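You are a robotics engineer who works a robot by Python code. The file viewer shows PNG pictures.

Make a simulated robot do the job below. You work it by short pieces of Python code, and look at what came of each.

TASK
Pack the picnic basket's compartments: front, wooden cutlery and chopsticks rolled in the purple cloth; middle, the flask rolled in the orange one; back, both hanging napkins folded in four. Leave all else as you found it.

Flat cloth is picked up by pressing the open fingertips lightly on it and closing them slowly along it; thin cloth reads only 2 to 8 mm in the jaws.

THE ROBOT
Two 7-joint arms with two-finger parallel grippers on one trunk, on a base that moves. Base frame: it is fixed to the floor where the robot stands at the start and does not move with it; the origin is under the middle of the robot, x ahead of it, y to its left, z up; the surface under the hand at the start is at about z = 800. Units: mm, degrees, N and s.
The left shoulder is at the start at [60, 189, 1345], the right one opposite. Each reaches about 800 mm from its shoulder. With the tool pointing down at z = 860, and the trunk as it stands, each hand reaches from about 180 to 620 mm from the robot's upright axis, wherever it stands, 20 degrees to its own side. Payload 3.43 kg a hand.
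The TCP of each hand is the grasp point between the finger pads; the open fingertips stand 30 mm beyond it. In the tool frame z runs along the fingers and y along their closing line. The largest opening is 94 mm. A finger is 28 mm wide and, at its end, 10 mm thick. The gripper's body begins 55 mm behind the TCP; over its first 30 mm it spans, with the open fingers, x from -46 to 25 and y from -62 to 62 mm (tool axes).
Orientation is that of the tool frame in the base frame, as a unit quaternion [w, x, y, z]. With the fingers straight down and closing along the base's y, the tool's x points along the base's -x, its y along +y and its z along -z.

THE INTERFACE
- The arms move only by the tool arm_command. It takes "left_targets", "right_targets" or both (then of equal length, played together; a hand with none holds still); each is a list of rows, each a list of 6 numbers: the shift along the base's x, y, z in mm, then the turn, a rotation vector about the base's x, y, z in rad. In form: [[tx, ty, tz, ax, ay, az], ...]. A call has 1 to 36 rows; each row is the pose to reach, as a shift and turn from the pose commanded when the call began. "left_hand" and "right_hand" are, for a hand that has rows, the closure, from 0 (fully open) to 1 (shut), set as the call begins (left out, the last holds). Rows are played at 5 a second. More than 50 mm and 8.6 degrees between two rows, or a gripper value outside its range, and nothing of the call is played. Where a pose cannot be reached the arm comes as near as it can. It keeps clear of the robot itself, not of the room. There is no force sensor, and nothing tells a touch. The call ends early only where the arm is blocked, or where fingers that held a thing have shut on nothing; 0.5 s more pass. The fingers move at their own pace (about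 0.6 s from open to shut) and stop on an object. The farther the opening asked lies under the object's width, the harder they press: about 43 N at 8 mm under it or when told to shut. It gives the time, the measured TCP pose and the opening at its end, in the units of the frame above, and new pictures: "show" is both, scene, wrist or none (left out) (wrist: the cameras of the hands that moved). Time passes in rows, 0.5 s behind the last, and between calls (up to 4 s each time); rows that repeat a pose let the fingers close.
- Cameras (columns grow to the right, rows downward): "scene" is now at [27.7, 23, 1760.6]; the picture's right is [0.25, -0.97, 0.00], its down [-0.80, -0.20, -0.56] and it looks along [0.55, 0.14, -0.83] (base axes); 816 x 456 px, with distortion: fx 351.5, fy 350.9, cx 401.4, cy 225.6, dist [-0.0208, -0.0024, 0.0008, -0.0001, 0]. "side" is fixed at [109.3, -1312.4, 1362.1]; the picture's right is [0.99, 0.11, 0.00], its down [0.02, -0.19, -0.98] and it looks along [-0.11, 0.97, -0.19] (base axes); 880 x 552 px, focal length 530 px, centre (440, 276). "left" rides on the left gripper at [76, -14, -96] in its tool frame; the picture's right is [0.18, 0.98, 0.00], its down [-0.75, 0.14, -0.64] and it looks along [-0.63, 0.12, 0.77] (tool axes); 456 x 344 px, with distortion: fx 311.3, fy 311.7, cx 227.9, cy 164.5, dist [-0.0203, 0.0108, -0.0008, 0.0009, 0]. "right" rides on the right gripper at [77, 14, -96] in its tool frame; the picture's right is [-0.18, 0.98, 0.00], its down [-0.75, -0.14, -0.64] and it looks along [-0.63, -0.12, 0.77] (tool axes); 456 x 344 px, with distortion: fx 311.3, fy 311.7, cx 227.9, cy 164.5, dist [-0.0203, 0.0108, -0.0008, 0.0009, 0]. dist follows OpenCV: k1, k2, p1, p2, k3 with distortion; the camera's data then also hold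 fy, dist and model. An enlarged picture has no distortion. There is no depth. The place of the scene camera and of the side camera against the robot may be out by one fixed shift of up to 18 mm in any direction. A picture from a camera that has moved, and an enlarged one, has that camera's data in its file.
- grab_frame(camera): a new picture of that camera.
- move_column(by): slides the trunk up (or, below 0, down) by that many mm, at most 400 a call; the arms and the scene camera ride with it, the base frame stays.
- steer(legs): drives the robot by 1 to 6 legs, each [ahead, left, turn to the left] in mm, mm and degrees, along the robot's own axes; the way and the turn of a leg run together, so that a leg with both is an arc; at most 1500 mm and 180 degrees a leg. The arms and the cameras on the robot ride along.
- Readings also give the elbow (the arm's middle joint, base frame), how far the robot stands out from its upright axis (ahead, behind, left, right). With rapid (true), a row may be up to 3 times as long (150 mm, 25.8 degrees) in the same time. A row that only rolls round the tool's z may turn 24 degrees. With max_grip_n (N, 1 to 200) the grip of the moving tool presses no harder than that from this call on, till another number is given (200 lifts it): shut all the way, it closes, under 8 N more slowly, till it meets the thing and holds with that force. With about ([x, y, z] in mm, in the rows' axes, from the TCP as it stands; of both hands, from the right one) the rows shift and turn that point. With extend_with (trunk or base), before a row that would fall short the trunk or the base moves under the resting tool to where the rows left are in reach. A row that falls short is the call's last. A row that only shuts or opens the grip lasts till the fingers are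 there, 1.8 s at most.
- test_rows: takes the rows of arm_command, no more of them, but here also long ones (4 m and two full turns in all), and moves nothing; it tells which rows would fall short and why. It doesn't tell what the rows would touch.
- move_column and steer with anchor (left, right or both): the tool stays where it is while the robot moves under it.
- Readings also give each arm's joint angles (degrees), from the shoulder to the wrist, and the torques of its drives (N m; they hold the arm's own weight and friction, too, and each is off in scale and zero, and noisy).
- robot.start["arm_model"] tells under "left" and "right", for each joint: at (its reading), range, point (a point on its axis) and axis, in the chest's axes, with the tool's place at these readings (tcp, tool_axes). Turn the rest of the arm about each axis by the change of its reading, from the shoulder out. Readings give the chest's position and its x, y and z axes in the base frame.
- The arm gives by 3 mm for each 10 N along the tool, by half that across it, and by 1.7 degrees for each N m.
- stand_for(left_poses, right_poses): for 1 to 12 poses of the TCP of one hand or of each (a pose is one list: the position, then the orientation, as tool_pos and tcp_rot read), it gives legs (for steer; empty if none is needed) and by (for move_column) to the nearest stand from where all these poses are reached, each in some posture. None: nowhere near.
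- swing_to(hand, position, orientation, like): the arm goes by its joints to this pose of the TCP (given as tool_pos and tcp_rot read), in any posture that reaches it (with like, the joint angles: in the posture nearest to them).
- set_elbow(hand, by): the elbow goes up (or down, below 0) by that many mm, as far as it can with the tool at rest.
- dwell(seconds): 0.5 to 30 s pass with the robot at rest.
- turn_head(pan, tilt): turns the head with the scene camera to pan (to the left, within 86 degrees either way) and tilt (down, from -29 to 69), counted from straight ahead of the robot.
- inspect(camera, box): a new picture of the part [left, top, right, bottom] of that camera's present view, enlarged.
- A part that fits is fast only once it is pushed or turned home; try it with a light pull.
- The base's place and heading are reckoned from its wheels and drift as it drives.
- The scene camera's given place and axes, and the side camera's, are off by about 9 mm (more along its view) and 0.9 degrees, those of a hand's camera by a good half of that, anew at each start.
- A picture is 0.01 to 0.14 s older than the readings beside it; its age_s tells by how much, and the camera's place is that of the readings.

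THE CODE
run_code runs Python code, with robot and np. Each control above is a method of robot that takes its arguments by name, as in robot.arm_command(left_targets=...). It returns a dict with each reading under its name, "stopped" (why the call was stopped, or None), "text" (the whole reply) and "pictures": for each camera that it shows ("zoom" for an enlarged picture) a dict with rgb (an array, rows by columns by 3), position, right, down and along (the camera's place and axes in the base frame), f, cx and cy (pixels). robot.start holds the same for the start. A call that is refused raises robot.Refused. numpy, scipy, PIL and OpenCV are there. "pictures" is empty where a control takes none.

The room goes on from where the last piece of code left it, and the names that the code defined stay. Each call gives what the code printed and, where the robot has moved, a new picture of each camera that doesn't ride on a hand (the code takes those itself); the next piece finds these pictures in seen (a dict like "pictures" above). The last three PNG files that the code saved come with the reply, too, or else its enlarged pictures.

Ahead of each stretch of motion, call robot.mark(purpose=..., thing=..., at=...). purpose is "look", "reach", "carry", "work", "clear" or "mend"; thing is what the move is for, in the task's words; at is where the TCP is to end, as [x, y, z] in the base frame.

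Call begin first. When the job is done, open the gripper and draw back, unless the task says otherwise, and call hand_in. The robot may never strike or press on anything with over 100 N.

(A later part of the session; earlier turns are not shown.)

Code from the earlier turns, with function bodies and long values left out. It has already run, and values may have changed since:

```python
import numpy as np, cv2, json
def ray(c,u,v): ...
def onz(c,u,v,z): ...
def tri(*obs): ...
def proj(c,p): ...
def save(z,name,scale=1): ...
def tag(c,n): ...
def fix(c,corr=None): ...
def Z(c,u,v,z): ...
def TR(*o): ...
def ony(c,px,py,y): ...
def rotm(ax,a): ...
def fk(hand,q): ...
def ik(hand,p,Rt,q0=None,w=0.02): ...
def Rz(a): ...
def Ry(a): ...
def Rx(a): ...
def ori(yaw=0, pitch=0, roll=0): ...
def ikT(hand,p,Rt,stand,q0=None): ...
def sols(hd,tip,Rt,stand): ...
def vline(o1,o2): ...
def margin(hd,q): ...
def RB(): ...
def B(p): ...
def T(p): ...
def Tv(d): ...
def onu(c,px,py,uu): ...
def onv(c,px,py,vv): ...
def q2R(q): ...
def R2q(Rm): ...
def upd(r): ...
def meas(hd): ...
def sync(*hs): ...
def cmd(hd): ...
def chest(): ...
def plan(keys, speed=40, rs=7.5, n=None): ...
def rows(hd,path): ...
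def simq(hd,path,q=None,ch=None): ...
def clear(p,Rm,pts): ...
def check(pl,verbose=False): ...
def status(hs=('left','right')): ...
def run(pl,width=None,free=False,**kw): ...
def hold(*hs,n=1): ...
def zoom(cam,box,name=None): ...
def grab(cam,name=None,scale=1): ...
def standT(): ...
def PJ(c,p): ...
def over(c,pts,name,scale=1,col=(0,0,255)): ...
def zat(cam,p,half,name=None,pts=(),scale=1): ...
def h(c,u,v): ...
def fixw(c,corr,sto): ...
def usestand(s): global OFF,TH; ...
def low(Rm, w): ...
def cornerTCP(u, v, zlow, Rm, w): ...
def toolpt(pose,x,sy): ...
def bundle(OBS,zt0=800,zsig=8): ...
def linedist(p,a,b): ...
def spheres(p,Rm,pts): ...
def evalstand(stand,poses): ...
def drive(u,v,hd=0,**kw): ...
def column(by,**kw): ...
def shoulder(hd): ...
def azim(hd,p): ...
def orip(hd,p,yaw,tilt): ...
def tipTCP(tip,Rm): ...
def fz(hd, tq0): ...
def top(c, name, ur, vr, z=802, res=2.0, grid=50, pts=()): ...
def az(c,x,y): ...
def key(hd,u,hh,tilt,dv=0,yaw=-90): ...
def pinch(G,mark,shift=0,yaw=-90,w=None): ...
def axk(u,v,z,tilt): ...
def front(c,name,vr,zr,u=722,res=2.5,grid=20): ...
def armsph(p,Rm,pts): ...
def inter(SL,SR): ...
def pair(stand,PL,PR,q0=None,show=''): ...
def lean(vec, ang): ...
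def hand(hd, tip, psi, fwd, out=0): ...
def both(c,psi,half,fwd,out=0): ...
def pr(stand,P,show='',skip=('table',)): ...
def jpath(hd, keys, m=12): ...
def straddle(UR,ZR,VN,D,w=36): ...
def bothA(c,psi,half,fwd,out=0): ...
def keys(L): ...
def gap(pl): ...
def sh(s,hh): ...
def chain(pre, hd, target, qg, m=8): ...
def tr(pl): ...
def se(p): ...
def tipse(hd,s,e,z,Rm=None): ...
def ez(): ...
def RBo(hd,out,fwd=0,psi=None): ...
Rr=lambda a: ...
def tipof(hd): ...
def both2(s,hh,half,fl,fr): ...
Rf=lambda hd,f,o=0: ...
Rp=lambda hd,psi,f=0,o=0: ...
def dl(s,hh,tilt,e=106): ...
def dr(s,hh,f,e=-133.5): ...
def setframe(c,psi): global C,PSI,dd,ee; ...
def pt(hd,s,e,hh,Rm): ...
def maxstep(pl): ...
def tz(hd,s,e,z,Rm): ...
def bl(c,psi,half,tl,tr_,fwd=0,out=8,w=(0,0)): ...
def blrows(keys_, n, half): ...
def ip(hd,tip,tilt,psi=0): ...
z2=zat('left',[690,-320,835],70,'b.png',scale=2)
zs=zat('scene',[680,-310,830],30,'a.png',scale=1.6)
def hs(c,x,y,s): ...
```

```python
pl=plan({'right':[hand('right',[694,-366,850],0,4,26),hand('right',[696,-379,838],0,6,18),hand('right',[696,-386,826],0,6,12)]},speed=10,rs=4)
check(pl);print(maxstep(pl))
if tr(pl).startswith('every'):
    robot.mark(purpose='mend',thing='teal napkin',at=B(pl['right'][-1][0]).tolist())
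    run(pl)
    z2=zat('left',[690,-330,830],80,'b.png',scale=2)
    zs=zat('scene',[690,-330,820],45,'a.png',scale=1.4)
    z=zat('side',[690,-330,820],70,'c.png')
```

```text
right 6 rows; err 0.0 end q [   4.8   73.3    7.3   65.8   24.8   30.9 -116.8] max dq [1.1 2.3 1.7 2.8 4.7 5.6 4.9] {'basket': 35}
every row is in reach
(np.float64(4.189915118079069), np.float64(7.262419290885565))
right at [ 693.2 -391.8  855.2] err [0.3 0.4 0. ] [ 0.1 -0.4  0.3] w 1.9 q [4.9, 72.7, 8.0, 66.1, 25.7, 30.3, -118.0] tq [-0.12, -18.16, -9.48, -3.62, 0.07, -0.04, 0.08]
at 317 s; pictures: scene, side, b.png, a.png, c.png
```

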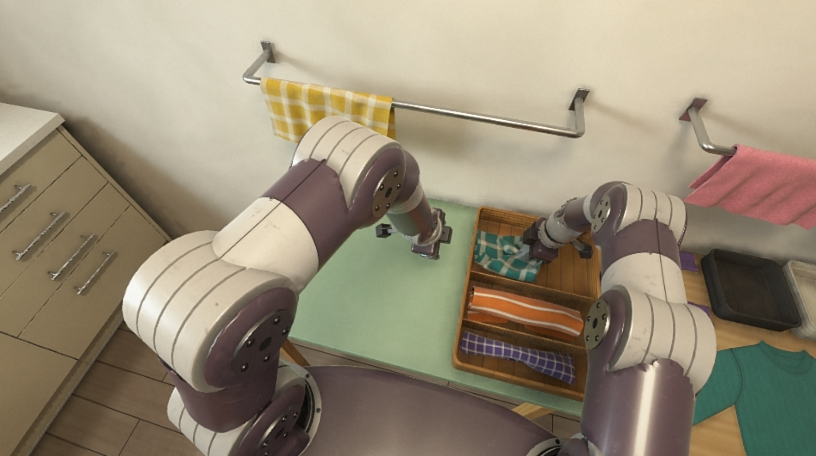

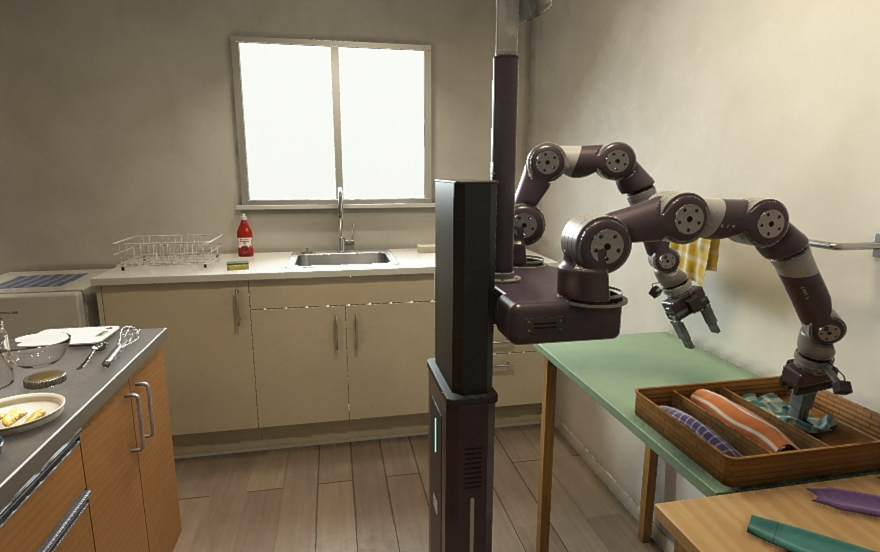

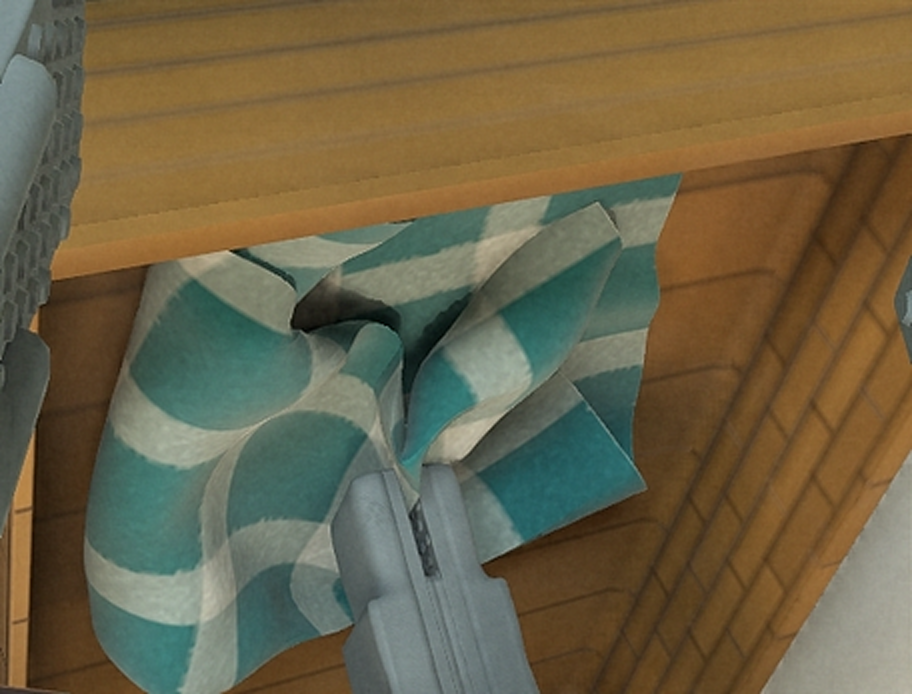

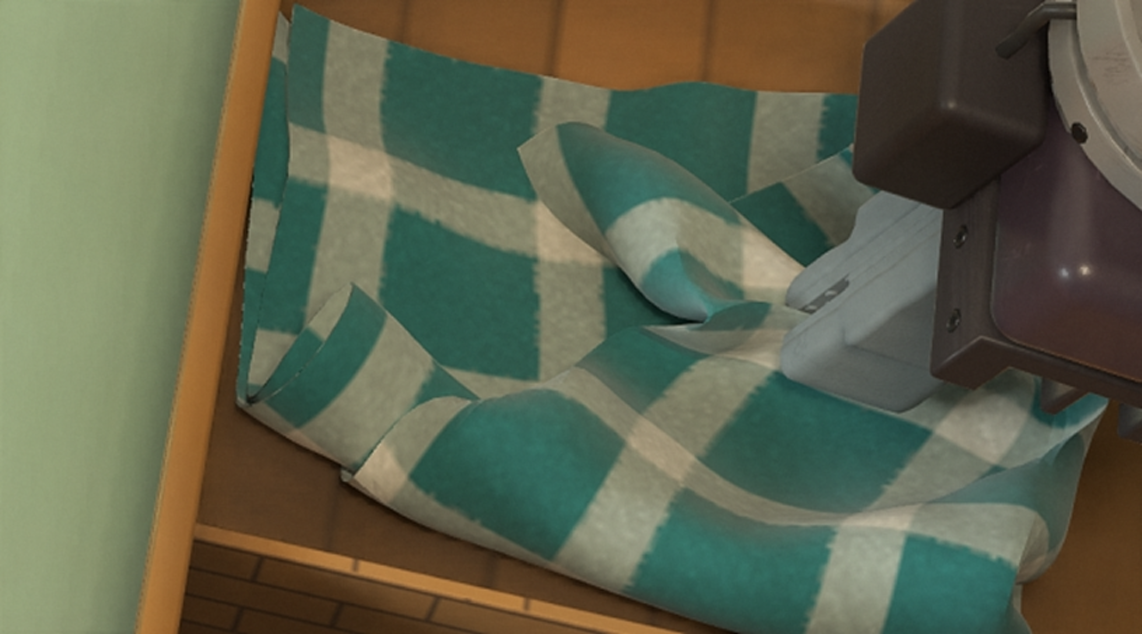

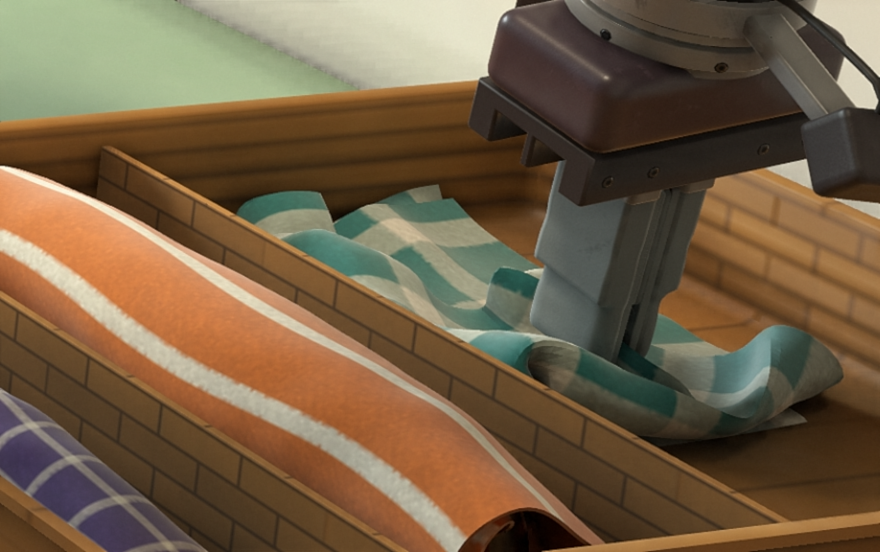

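```python
pl=plan({'right':[hand('right',[692,-372,828],0,3,20),hand('right',[688,-352,826],0,0,20),hand('right',[687,-344,820],0,0,10)]},speed=10,rs=4)
check(pl);print(maxstep(pl))
if tr(pl).startswith('every'):
    robot.mark(purpose='mend',thing='teal napkin',at=B(pl['right'][-1][0]).tolist())
    run(pl)
    z2=zat('left',[690,-330,830],80,'b.png',scale=2)
    zs=zat('scene',[690,-330,820],45,'a.png',scale=1.4)
    z=zat('side',[690,-330,820],70,'c.png')
```

```text
right 8 rows; err 0.0 end q [  -1.    77.     4.8   61.6   16.5   37.5 -102.4] max dq [2.2 1.4 0.7 2.  5.  4.2 5.8] {'basket': 34}
every row is in reach
(np.float64(3.947364308772007), np.float64(10.971087997013589))
right at [ 686.8 -348.6  849.8] err [-0.2  0.6  0.3] [-0.  -0.3  0.1] w 1.9 q [-0.9, 76.3, 5.4, 62.1, 16.8, 36.9, -102.9] tq [-0.41, -18.04, -9.5, -3.65, 0.09, 0.01, 0.08]
at 319 s; pictures: scene, side, b.png, a.png, c.png
```

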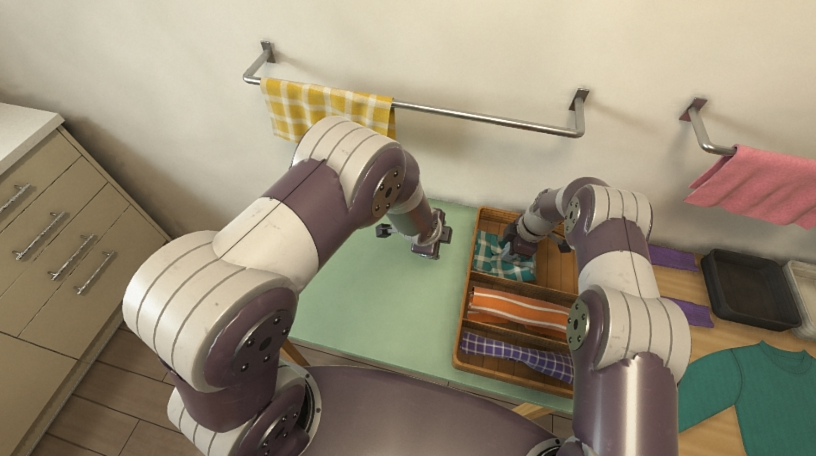

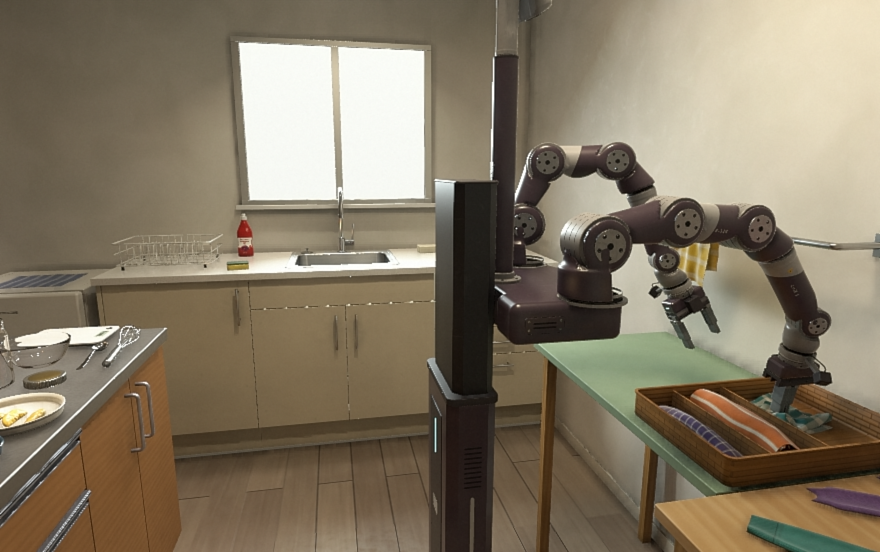

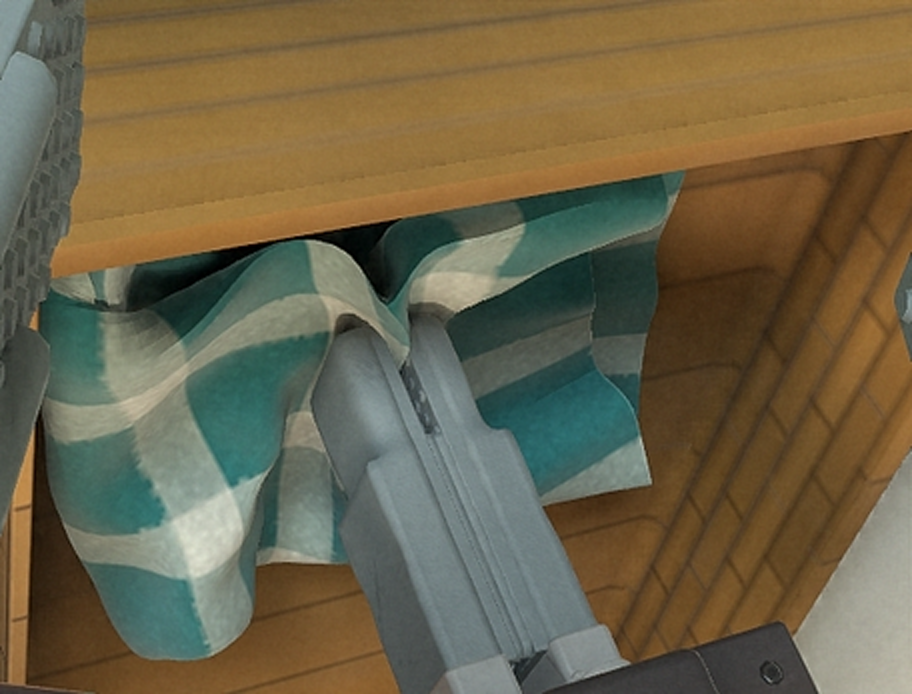

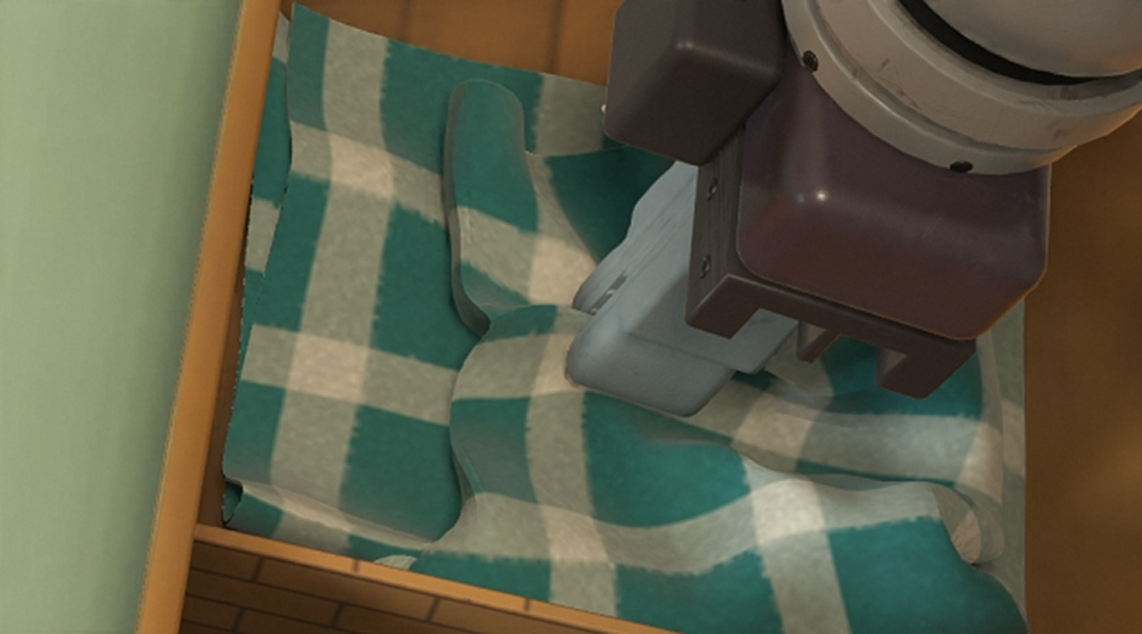

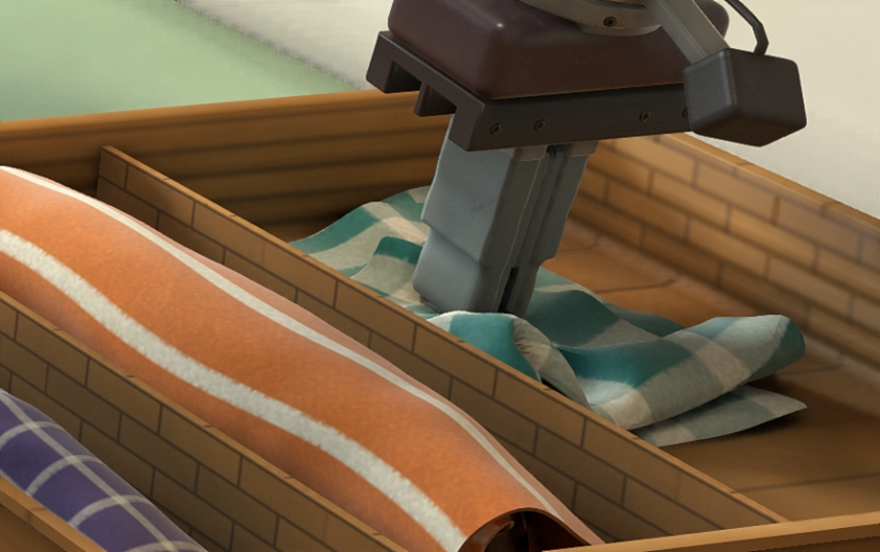

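```python
pl=plan({'right':[hand('right',[685,-365,822],0,0,8),hand('right',[683,-392,820],0,0,0)]},speed=12,rs=4)
check(pl);print(maxstep(pl))
if tr(pl).startswith('every'):
    robot.mark(purpose='mend',thing='teal napkin',at=B(pl['right'][-1][0]).tolist())
    run(pl)
    z2=zat('left',[690,-330,830],80,'b.png',scale=2)
    zs=zat('scene',[690,-330,820],45,'a.png',scale=1.4)
    z=zat('side',[690,-330,820],70,'c.png')
```

```text
right 5 rows; err 0.0 end q [ -0.1  75.4   5.5  63.4  -0.1  35.6 -90. ] max dq [0.8 0.5 0.2 0.6 5.7 0.8 4.7] {'basket': 35}
every row is in reach
(np.float64(3.477532418878508), np.float64(11.713216510534586))
right at [ 683.4 -391.9  850.4] err [0.4 0.1 0.4] [-0.1 -0.1 -0.1] w 1.9 q [-0.1, 75.0, 5.9, 63.7, -0.1, 35.2, -90.0] tq [0.38, -17.38, -9.49, -4.12, -0.12, -0.02, 0.0]
at 320 s; pictures: scene, side, b.png, a.png, c.png
```

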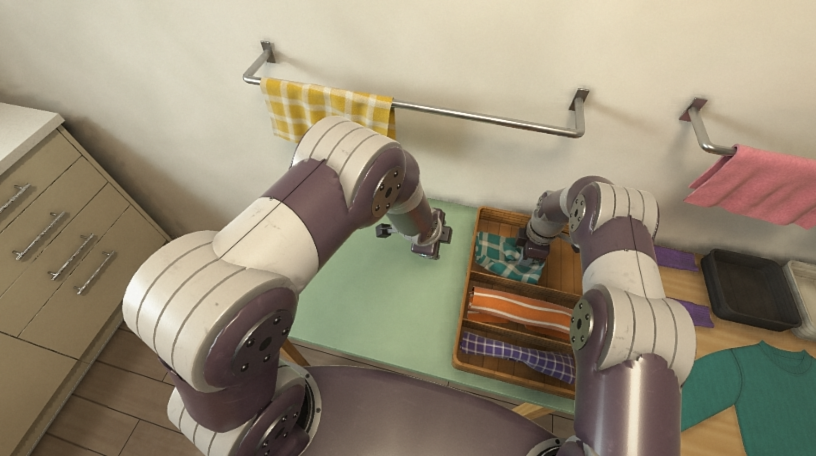

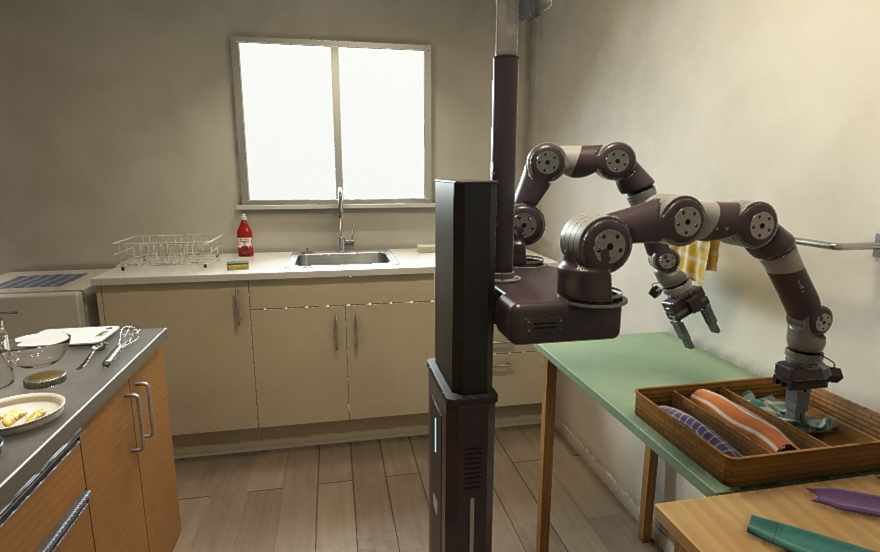

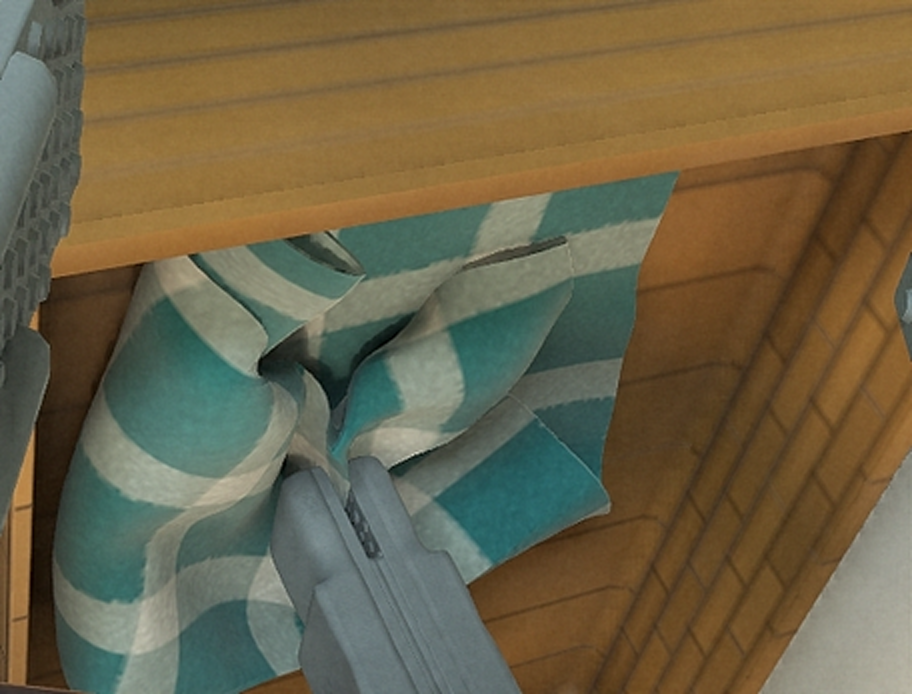

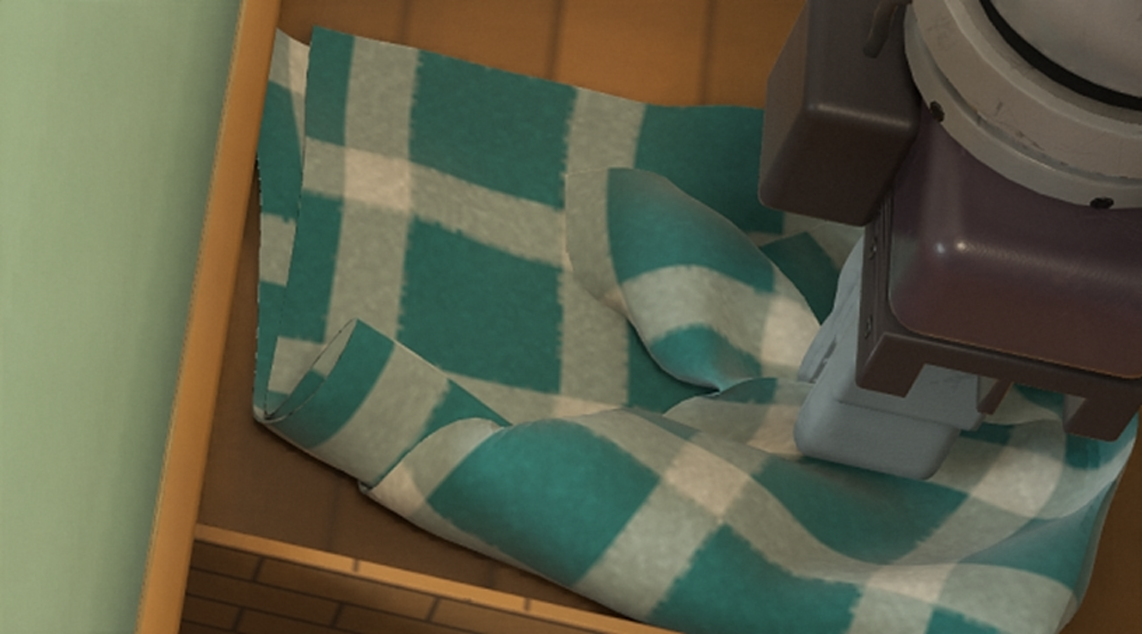

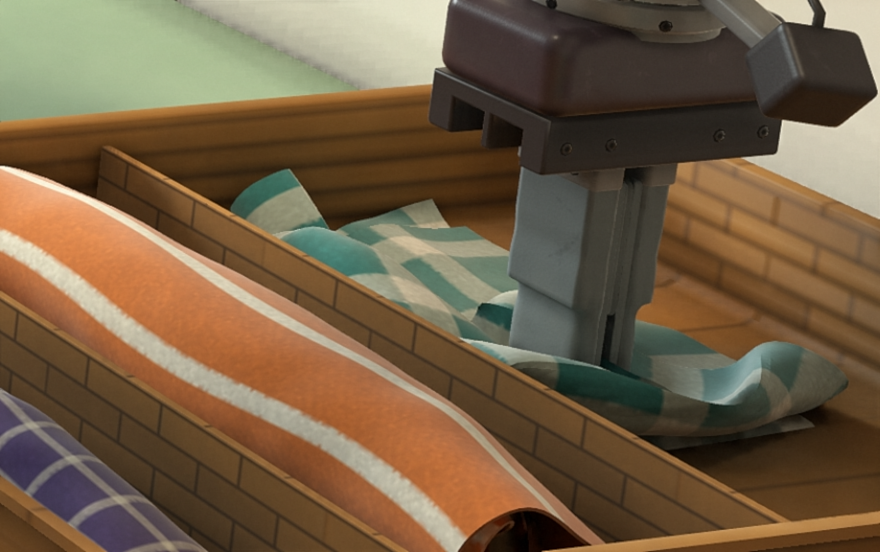

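```python
robot.mark(purpose='mend',thing='teal napkin',at=B([683,-392,844]).tolist())
run({'right':[hand('right',[682,-392,814],0,0,0)]})
run({'right':[hand('right',[681,-392,814],0,0,0)]*2+[hand('right',[681,-392,816],0,0,0),hand('right',[682,-391,828],0,0,0),hand('right',[686,-386,845],0,0,0)]},width={'right':38})
z2=zat('left',[690,-330,830],80,'b.png',scale=2)
zs=zat('scene',[690,-330,820],45,'a.png',scale=1.4)
zr=grab('right','c.png',2)
```

```text
right at [ 682.2 -392.2  844.8] err [ 0.2 -0.2  0.8] [-0.  -0.2 -0.1] w 1.9 q [-0.1, 75.7, 6.0, 63.3, 0.0, 34.7, -90.1] tq [-0.11, -17.53, -9.2, -3.19, 0.01, 0.01, 0.06]
right at [ 686.  -385.2  875.3] err [0.  0.8 0.3] [-0.  -0.2 -0. ] w 38.0 q [-0.8, 69.1, 12.3, 60.9, 0.0, 37.4, -89.4] tq [0.05, -17.15, -10.34, -3.94, 0.05, 0.12, -0.02]
at 322 s; pictures: scene, side, b.png, a.png, c.png
```

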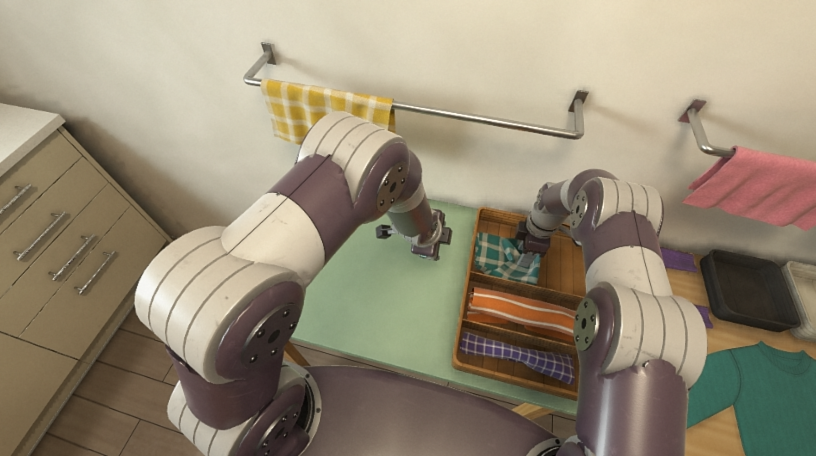

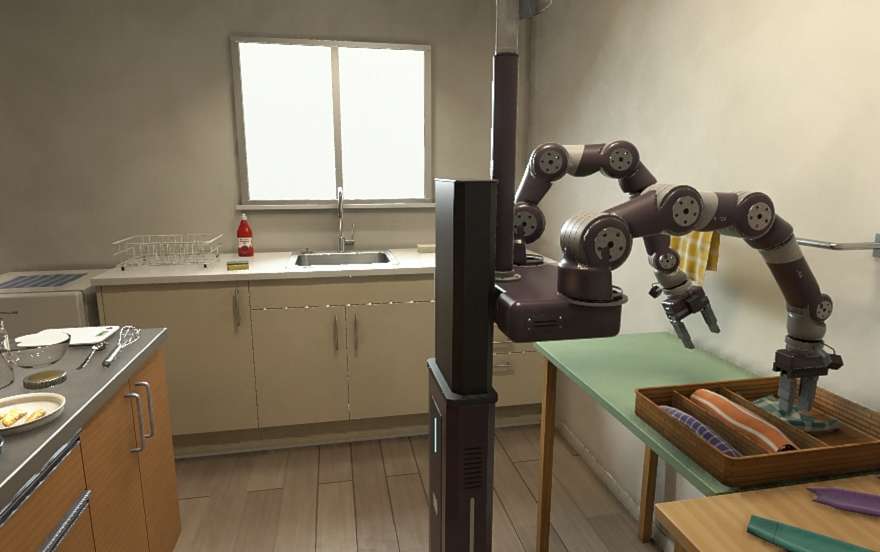

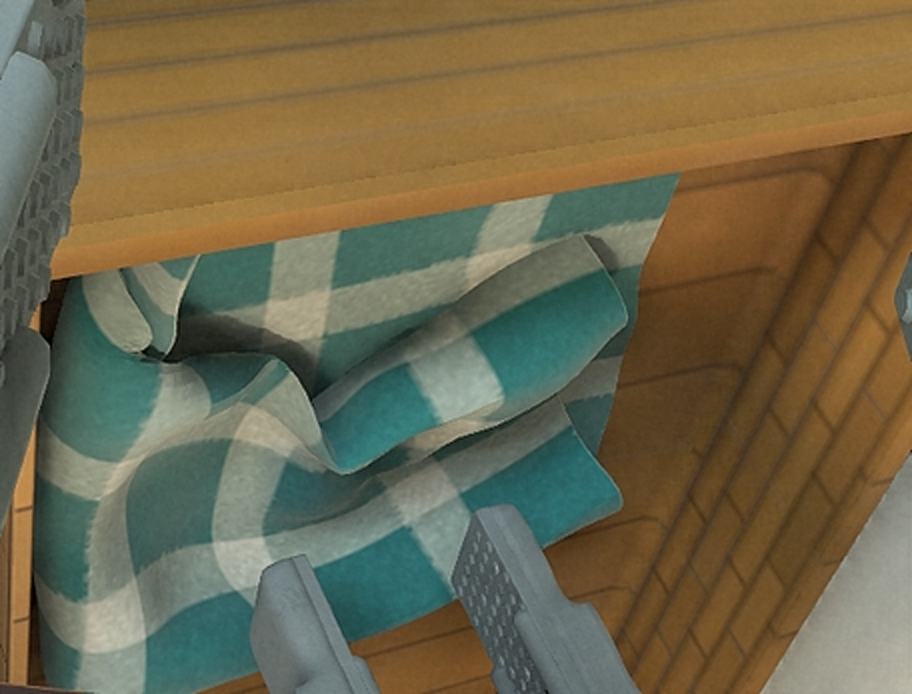

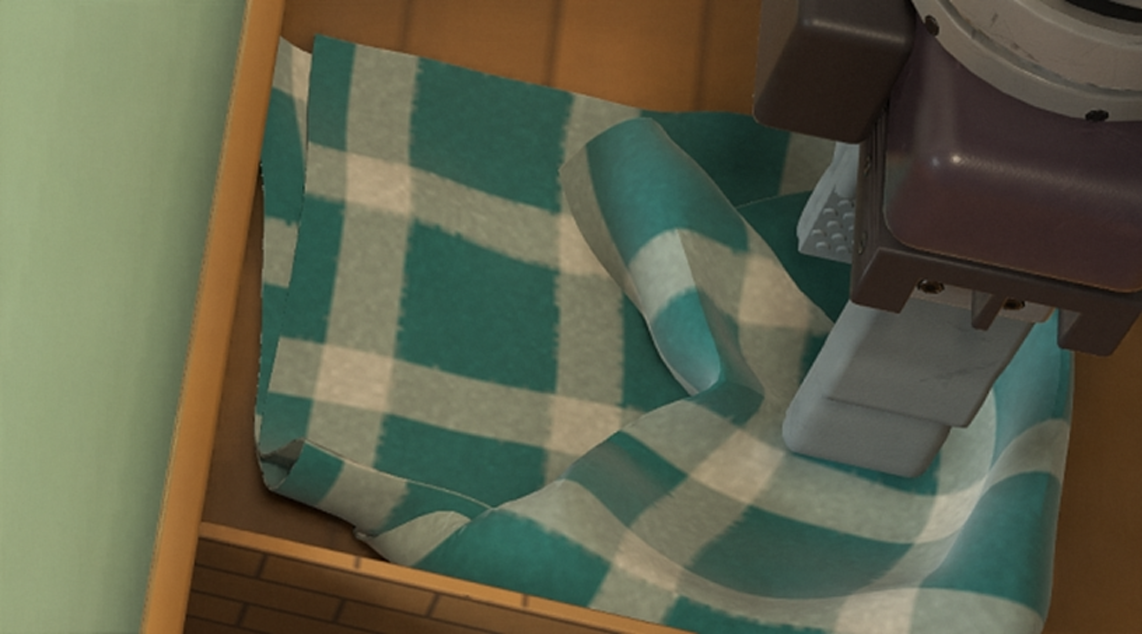

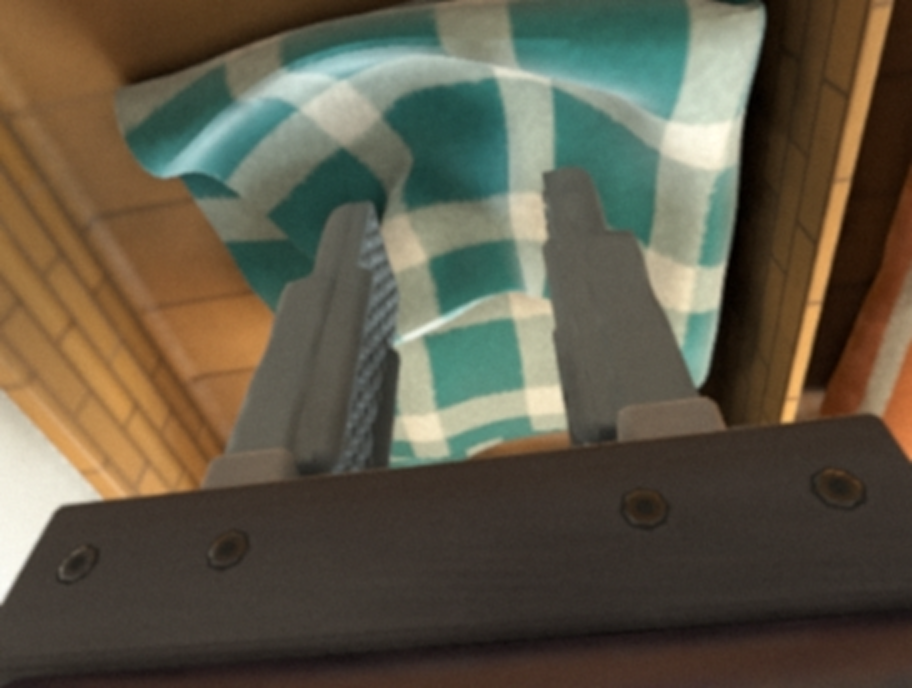

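```python
for nm,a,b in [('corner',(560,172),(585,236)),('far crest',(655,120),(626,320)),('stripe edge',(627,265),(420,335)),('stripe crest far',(682,232),(502,402)),('stripe crest near',(692,292),(445,424)),('apex',(762,395),(345,472))]:
    print(nm,TR(hs(zs,*a,1.4),hs(z2,*b,2)),Z(zs,a[0]/1.4,a[1]/1.4,812))
p,Rm=meas('right');w=38
P=[p+Rm@np.array([x,y,30]) for x in(-14,14) for y in(-w/2-10,-w/2,w/2,w/2+10)]
over(zs,P,'a.png',1.4,col=(255,0,0))
top(zs,'b.png',(590,790),(-450,-240),z=812,res=4,grid=20)
print(np.round(P))
```

```text
corner (array([ 729.2, -325.9,  812.5]), [1.9, 1.9]) [ 731.8 -325.9  812. ]
far crest (array([ 739.6, -343.1,  823.7]), [2.5, 2.5]) [ 751.  -345.2  812. ]
stripe edge (array([ 695.6, -339.9,  821.9]), [7.6, 7.6]) [ 711.3 -342.3  812. ]
stripe crest far (array([ 705.6, -348.9,  833.5]), [2.2, 2.2]) [ 722.9 -353.4  812. ]
stripe crest near (array([ 692.3, -352.2,  833.1]), [1.4, 1.4]) [ 708.  -356.7  812. ]
apex (array([ 674.7, -369.5,  827.5]), [1.1, 1.1]) [ 685.8 -373.2  812. ]
[[ 715. -371.  845.]
 [ 705. -371.  845.]
 [ 667. -371.  845.]
 [ 657. -371.  845.]
 [ 715. -399.  845.]
 [ 705. -399.  845.]
 [ 667. -399.  845.]
 [ 657. -399.  845.]]
at 322 s; pictures: a.png, b.png
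```

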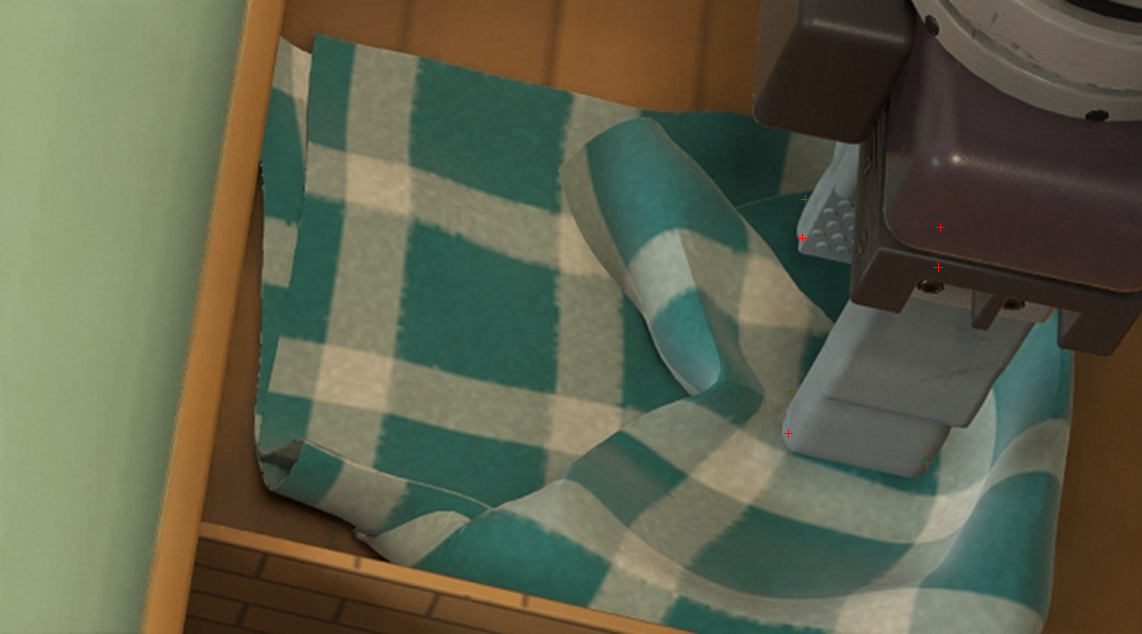

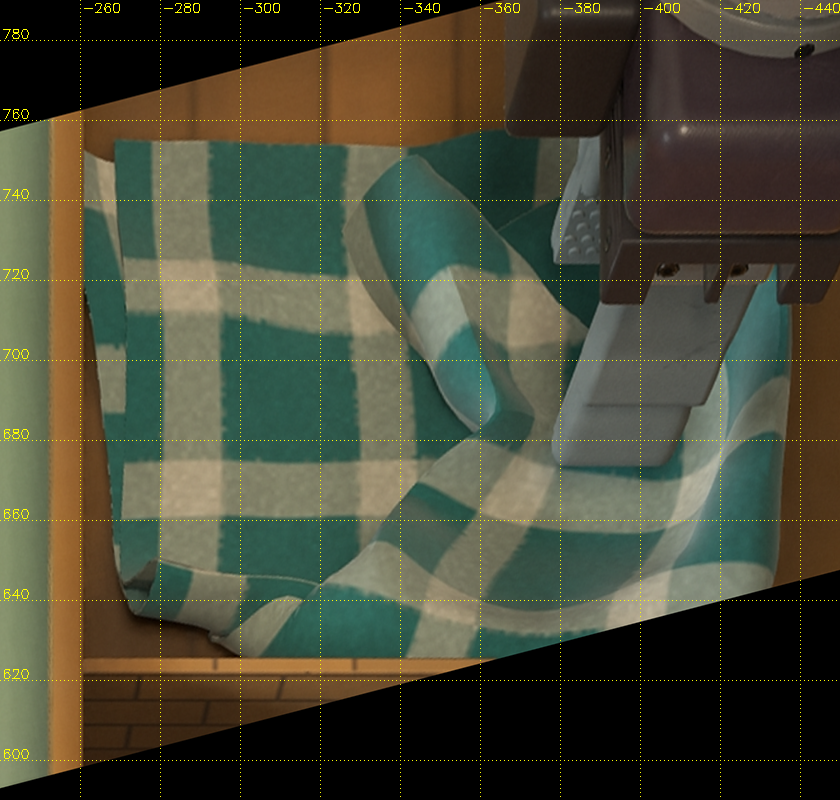

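```python
Kc=np.array([732.5,-326,0]);ea=Rz(26)[:,0];eb=-Rz(26)[:,1]
def cb(a,b,z,psi=26): t=Kc+a*ea+b*eb;t[2]=z;return hand('right',t,psi,0,0)
pl=plan({'right':[cb(-32,12,856,14),cb(-30,-6,846),cb(-29,-3,835),cb(-29,6,824),cb(-29,13,817)]},speed=13,rs=7)
check(pl);print(maxstep(pl))
if tr(pl).startswith('every'):
    robot.mark(purpose='mend',thing='teal napkin',at=B(pl['right'][-1][0]).tolist())
    run(pl,width={'right':34})
    z2=zat('left',[700,-330,830],80,'b.png',scale=2)
    zs=zat('scene',[700,-330,820],45,'a.png',scale=1.4)
    zr=grab('right','c.png',2)
```

```text
right 9 rows; err 0.0 end q [  -4.6   82.3    6.    46.8   -0.1   44.9 -111.6] max dq [1.4 2.9 1.7 2.7 0.1 2.6 5.7] {'rail': 50, 'basket': 32}
every row is in reach
(np.float64(7.037874947883042), np.float64(15.04304651325815))
right at [ 712.7 -350.2  847.4] err [0.6 0.2 0.4] [ 0.  -0.2  0.1] w 33.8 q [-4.6, 81.6, 6.6, 47.2, -0.2, 44.5, -111.7] tq [0.16, -18.7, -9.79, -4.04, -0.08, -0.05, 0.04]
at 325 s; pictures: scene, side, b.png, a.png, c.png
```

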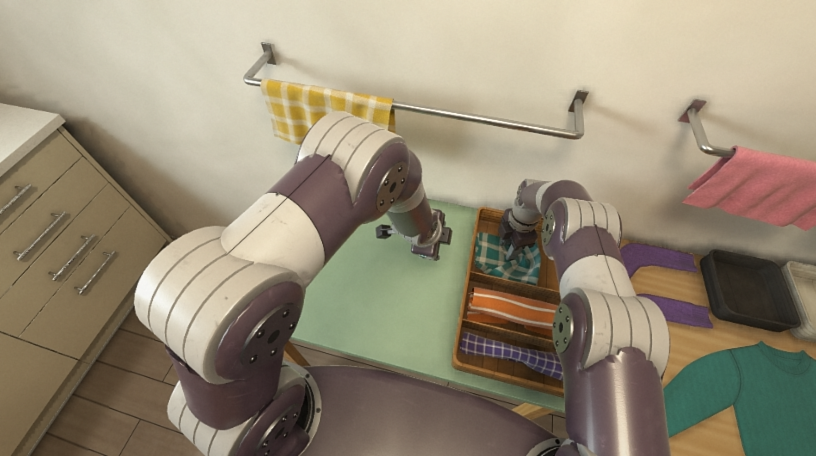

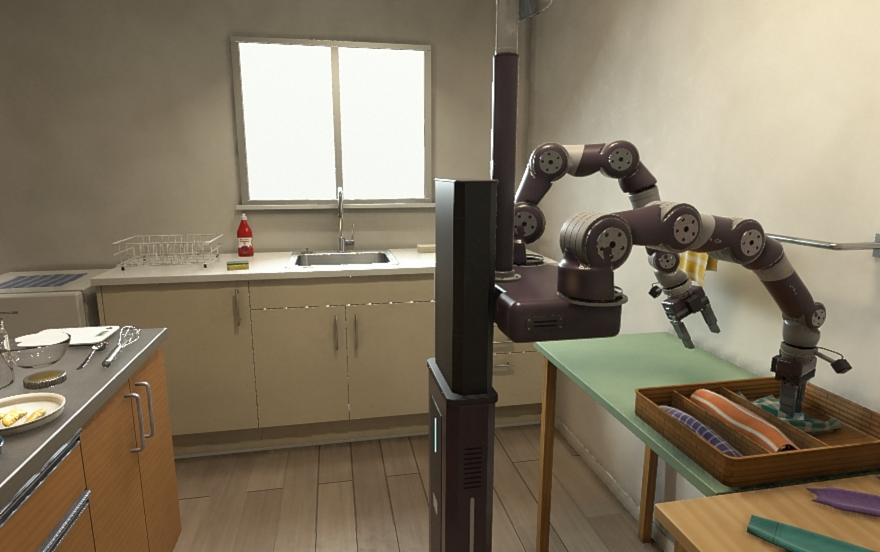

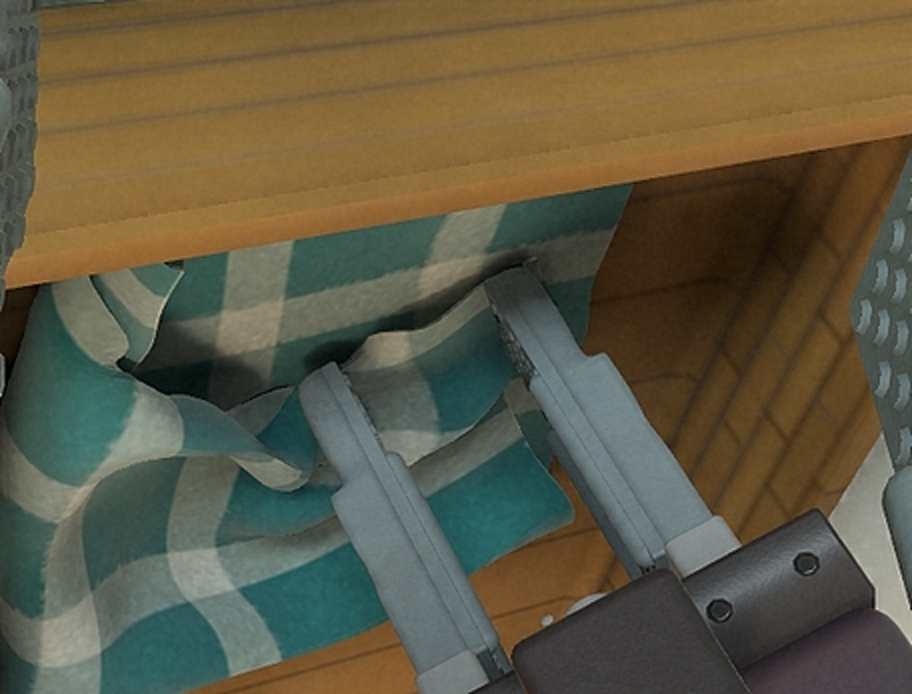

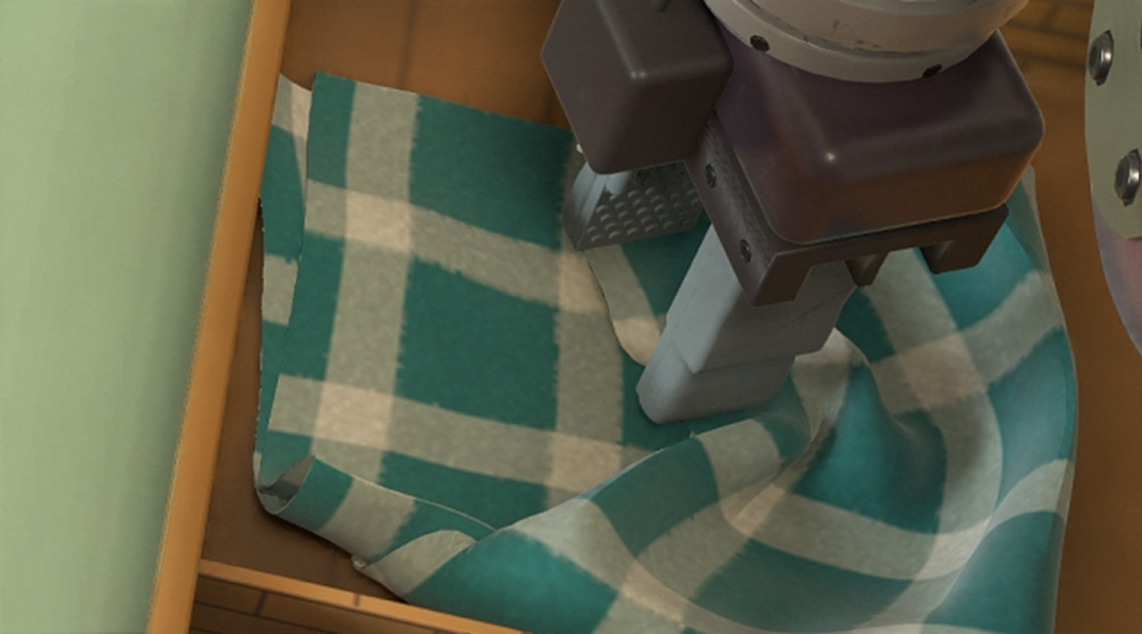

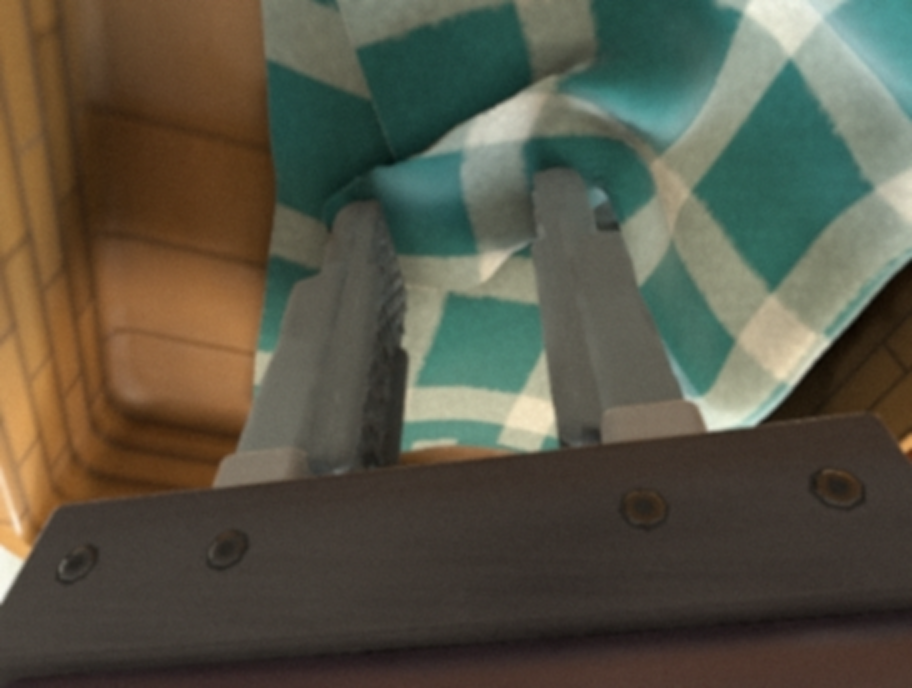

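```python
robot.mark(purpose='mend',thing='teal napkin',at=B(cb(-29,14,812)[0]).tolist())
run({'right':[cb(-29,14,813),cb(-29,14,811.5)]})
print(ez())
if ez()['right']>=0.7:
    run({'right':[cb(-29,14,811.3)]*6},width={'right':0},max_grip_n=7.5)
z2=zat('left',[700,-330,830],80,'b.png',scale=2)
zr=grab('right','c.png',2)
```

```text
right at [ 713.1 -351.   842.5] err [0.5 0.3 1. ] [-0.1 -0.1  0.1] w 33.8 q [-4.5, 82.7, 6.2, 46.2, -0.2, 44.6, -111.7] tq [-0.12, -17.58, -9.48, -4.14, -0.02, -0.05, 0.03]
{'left': -0.3, 'right': 1.0}
right at [ 713.1 -351.1  842.5] err [0.5 0.2 1.2] [ 0.2 -0.5  0.3] w 2.3 q [-4.4, 82.3, 6.6, 46.6, 0.1, 43.9, -112.2] tq [-0.33, -16.52, -8.86, -3.55, 0.05, 0.22, 0.05]
at 329 s; pictures: scene, side, b.png, c.png
```

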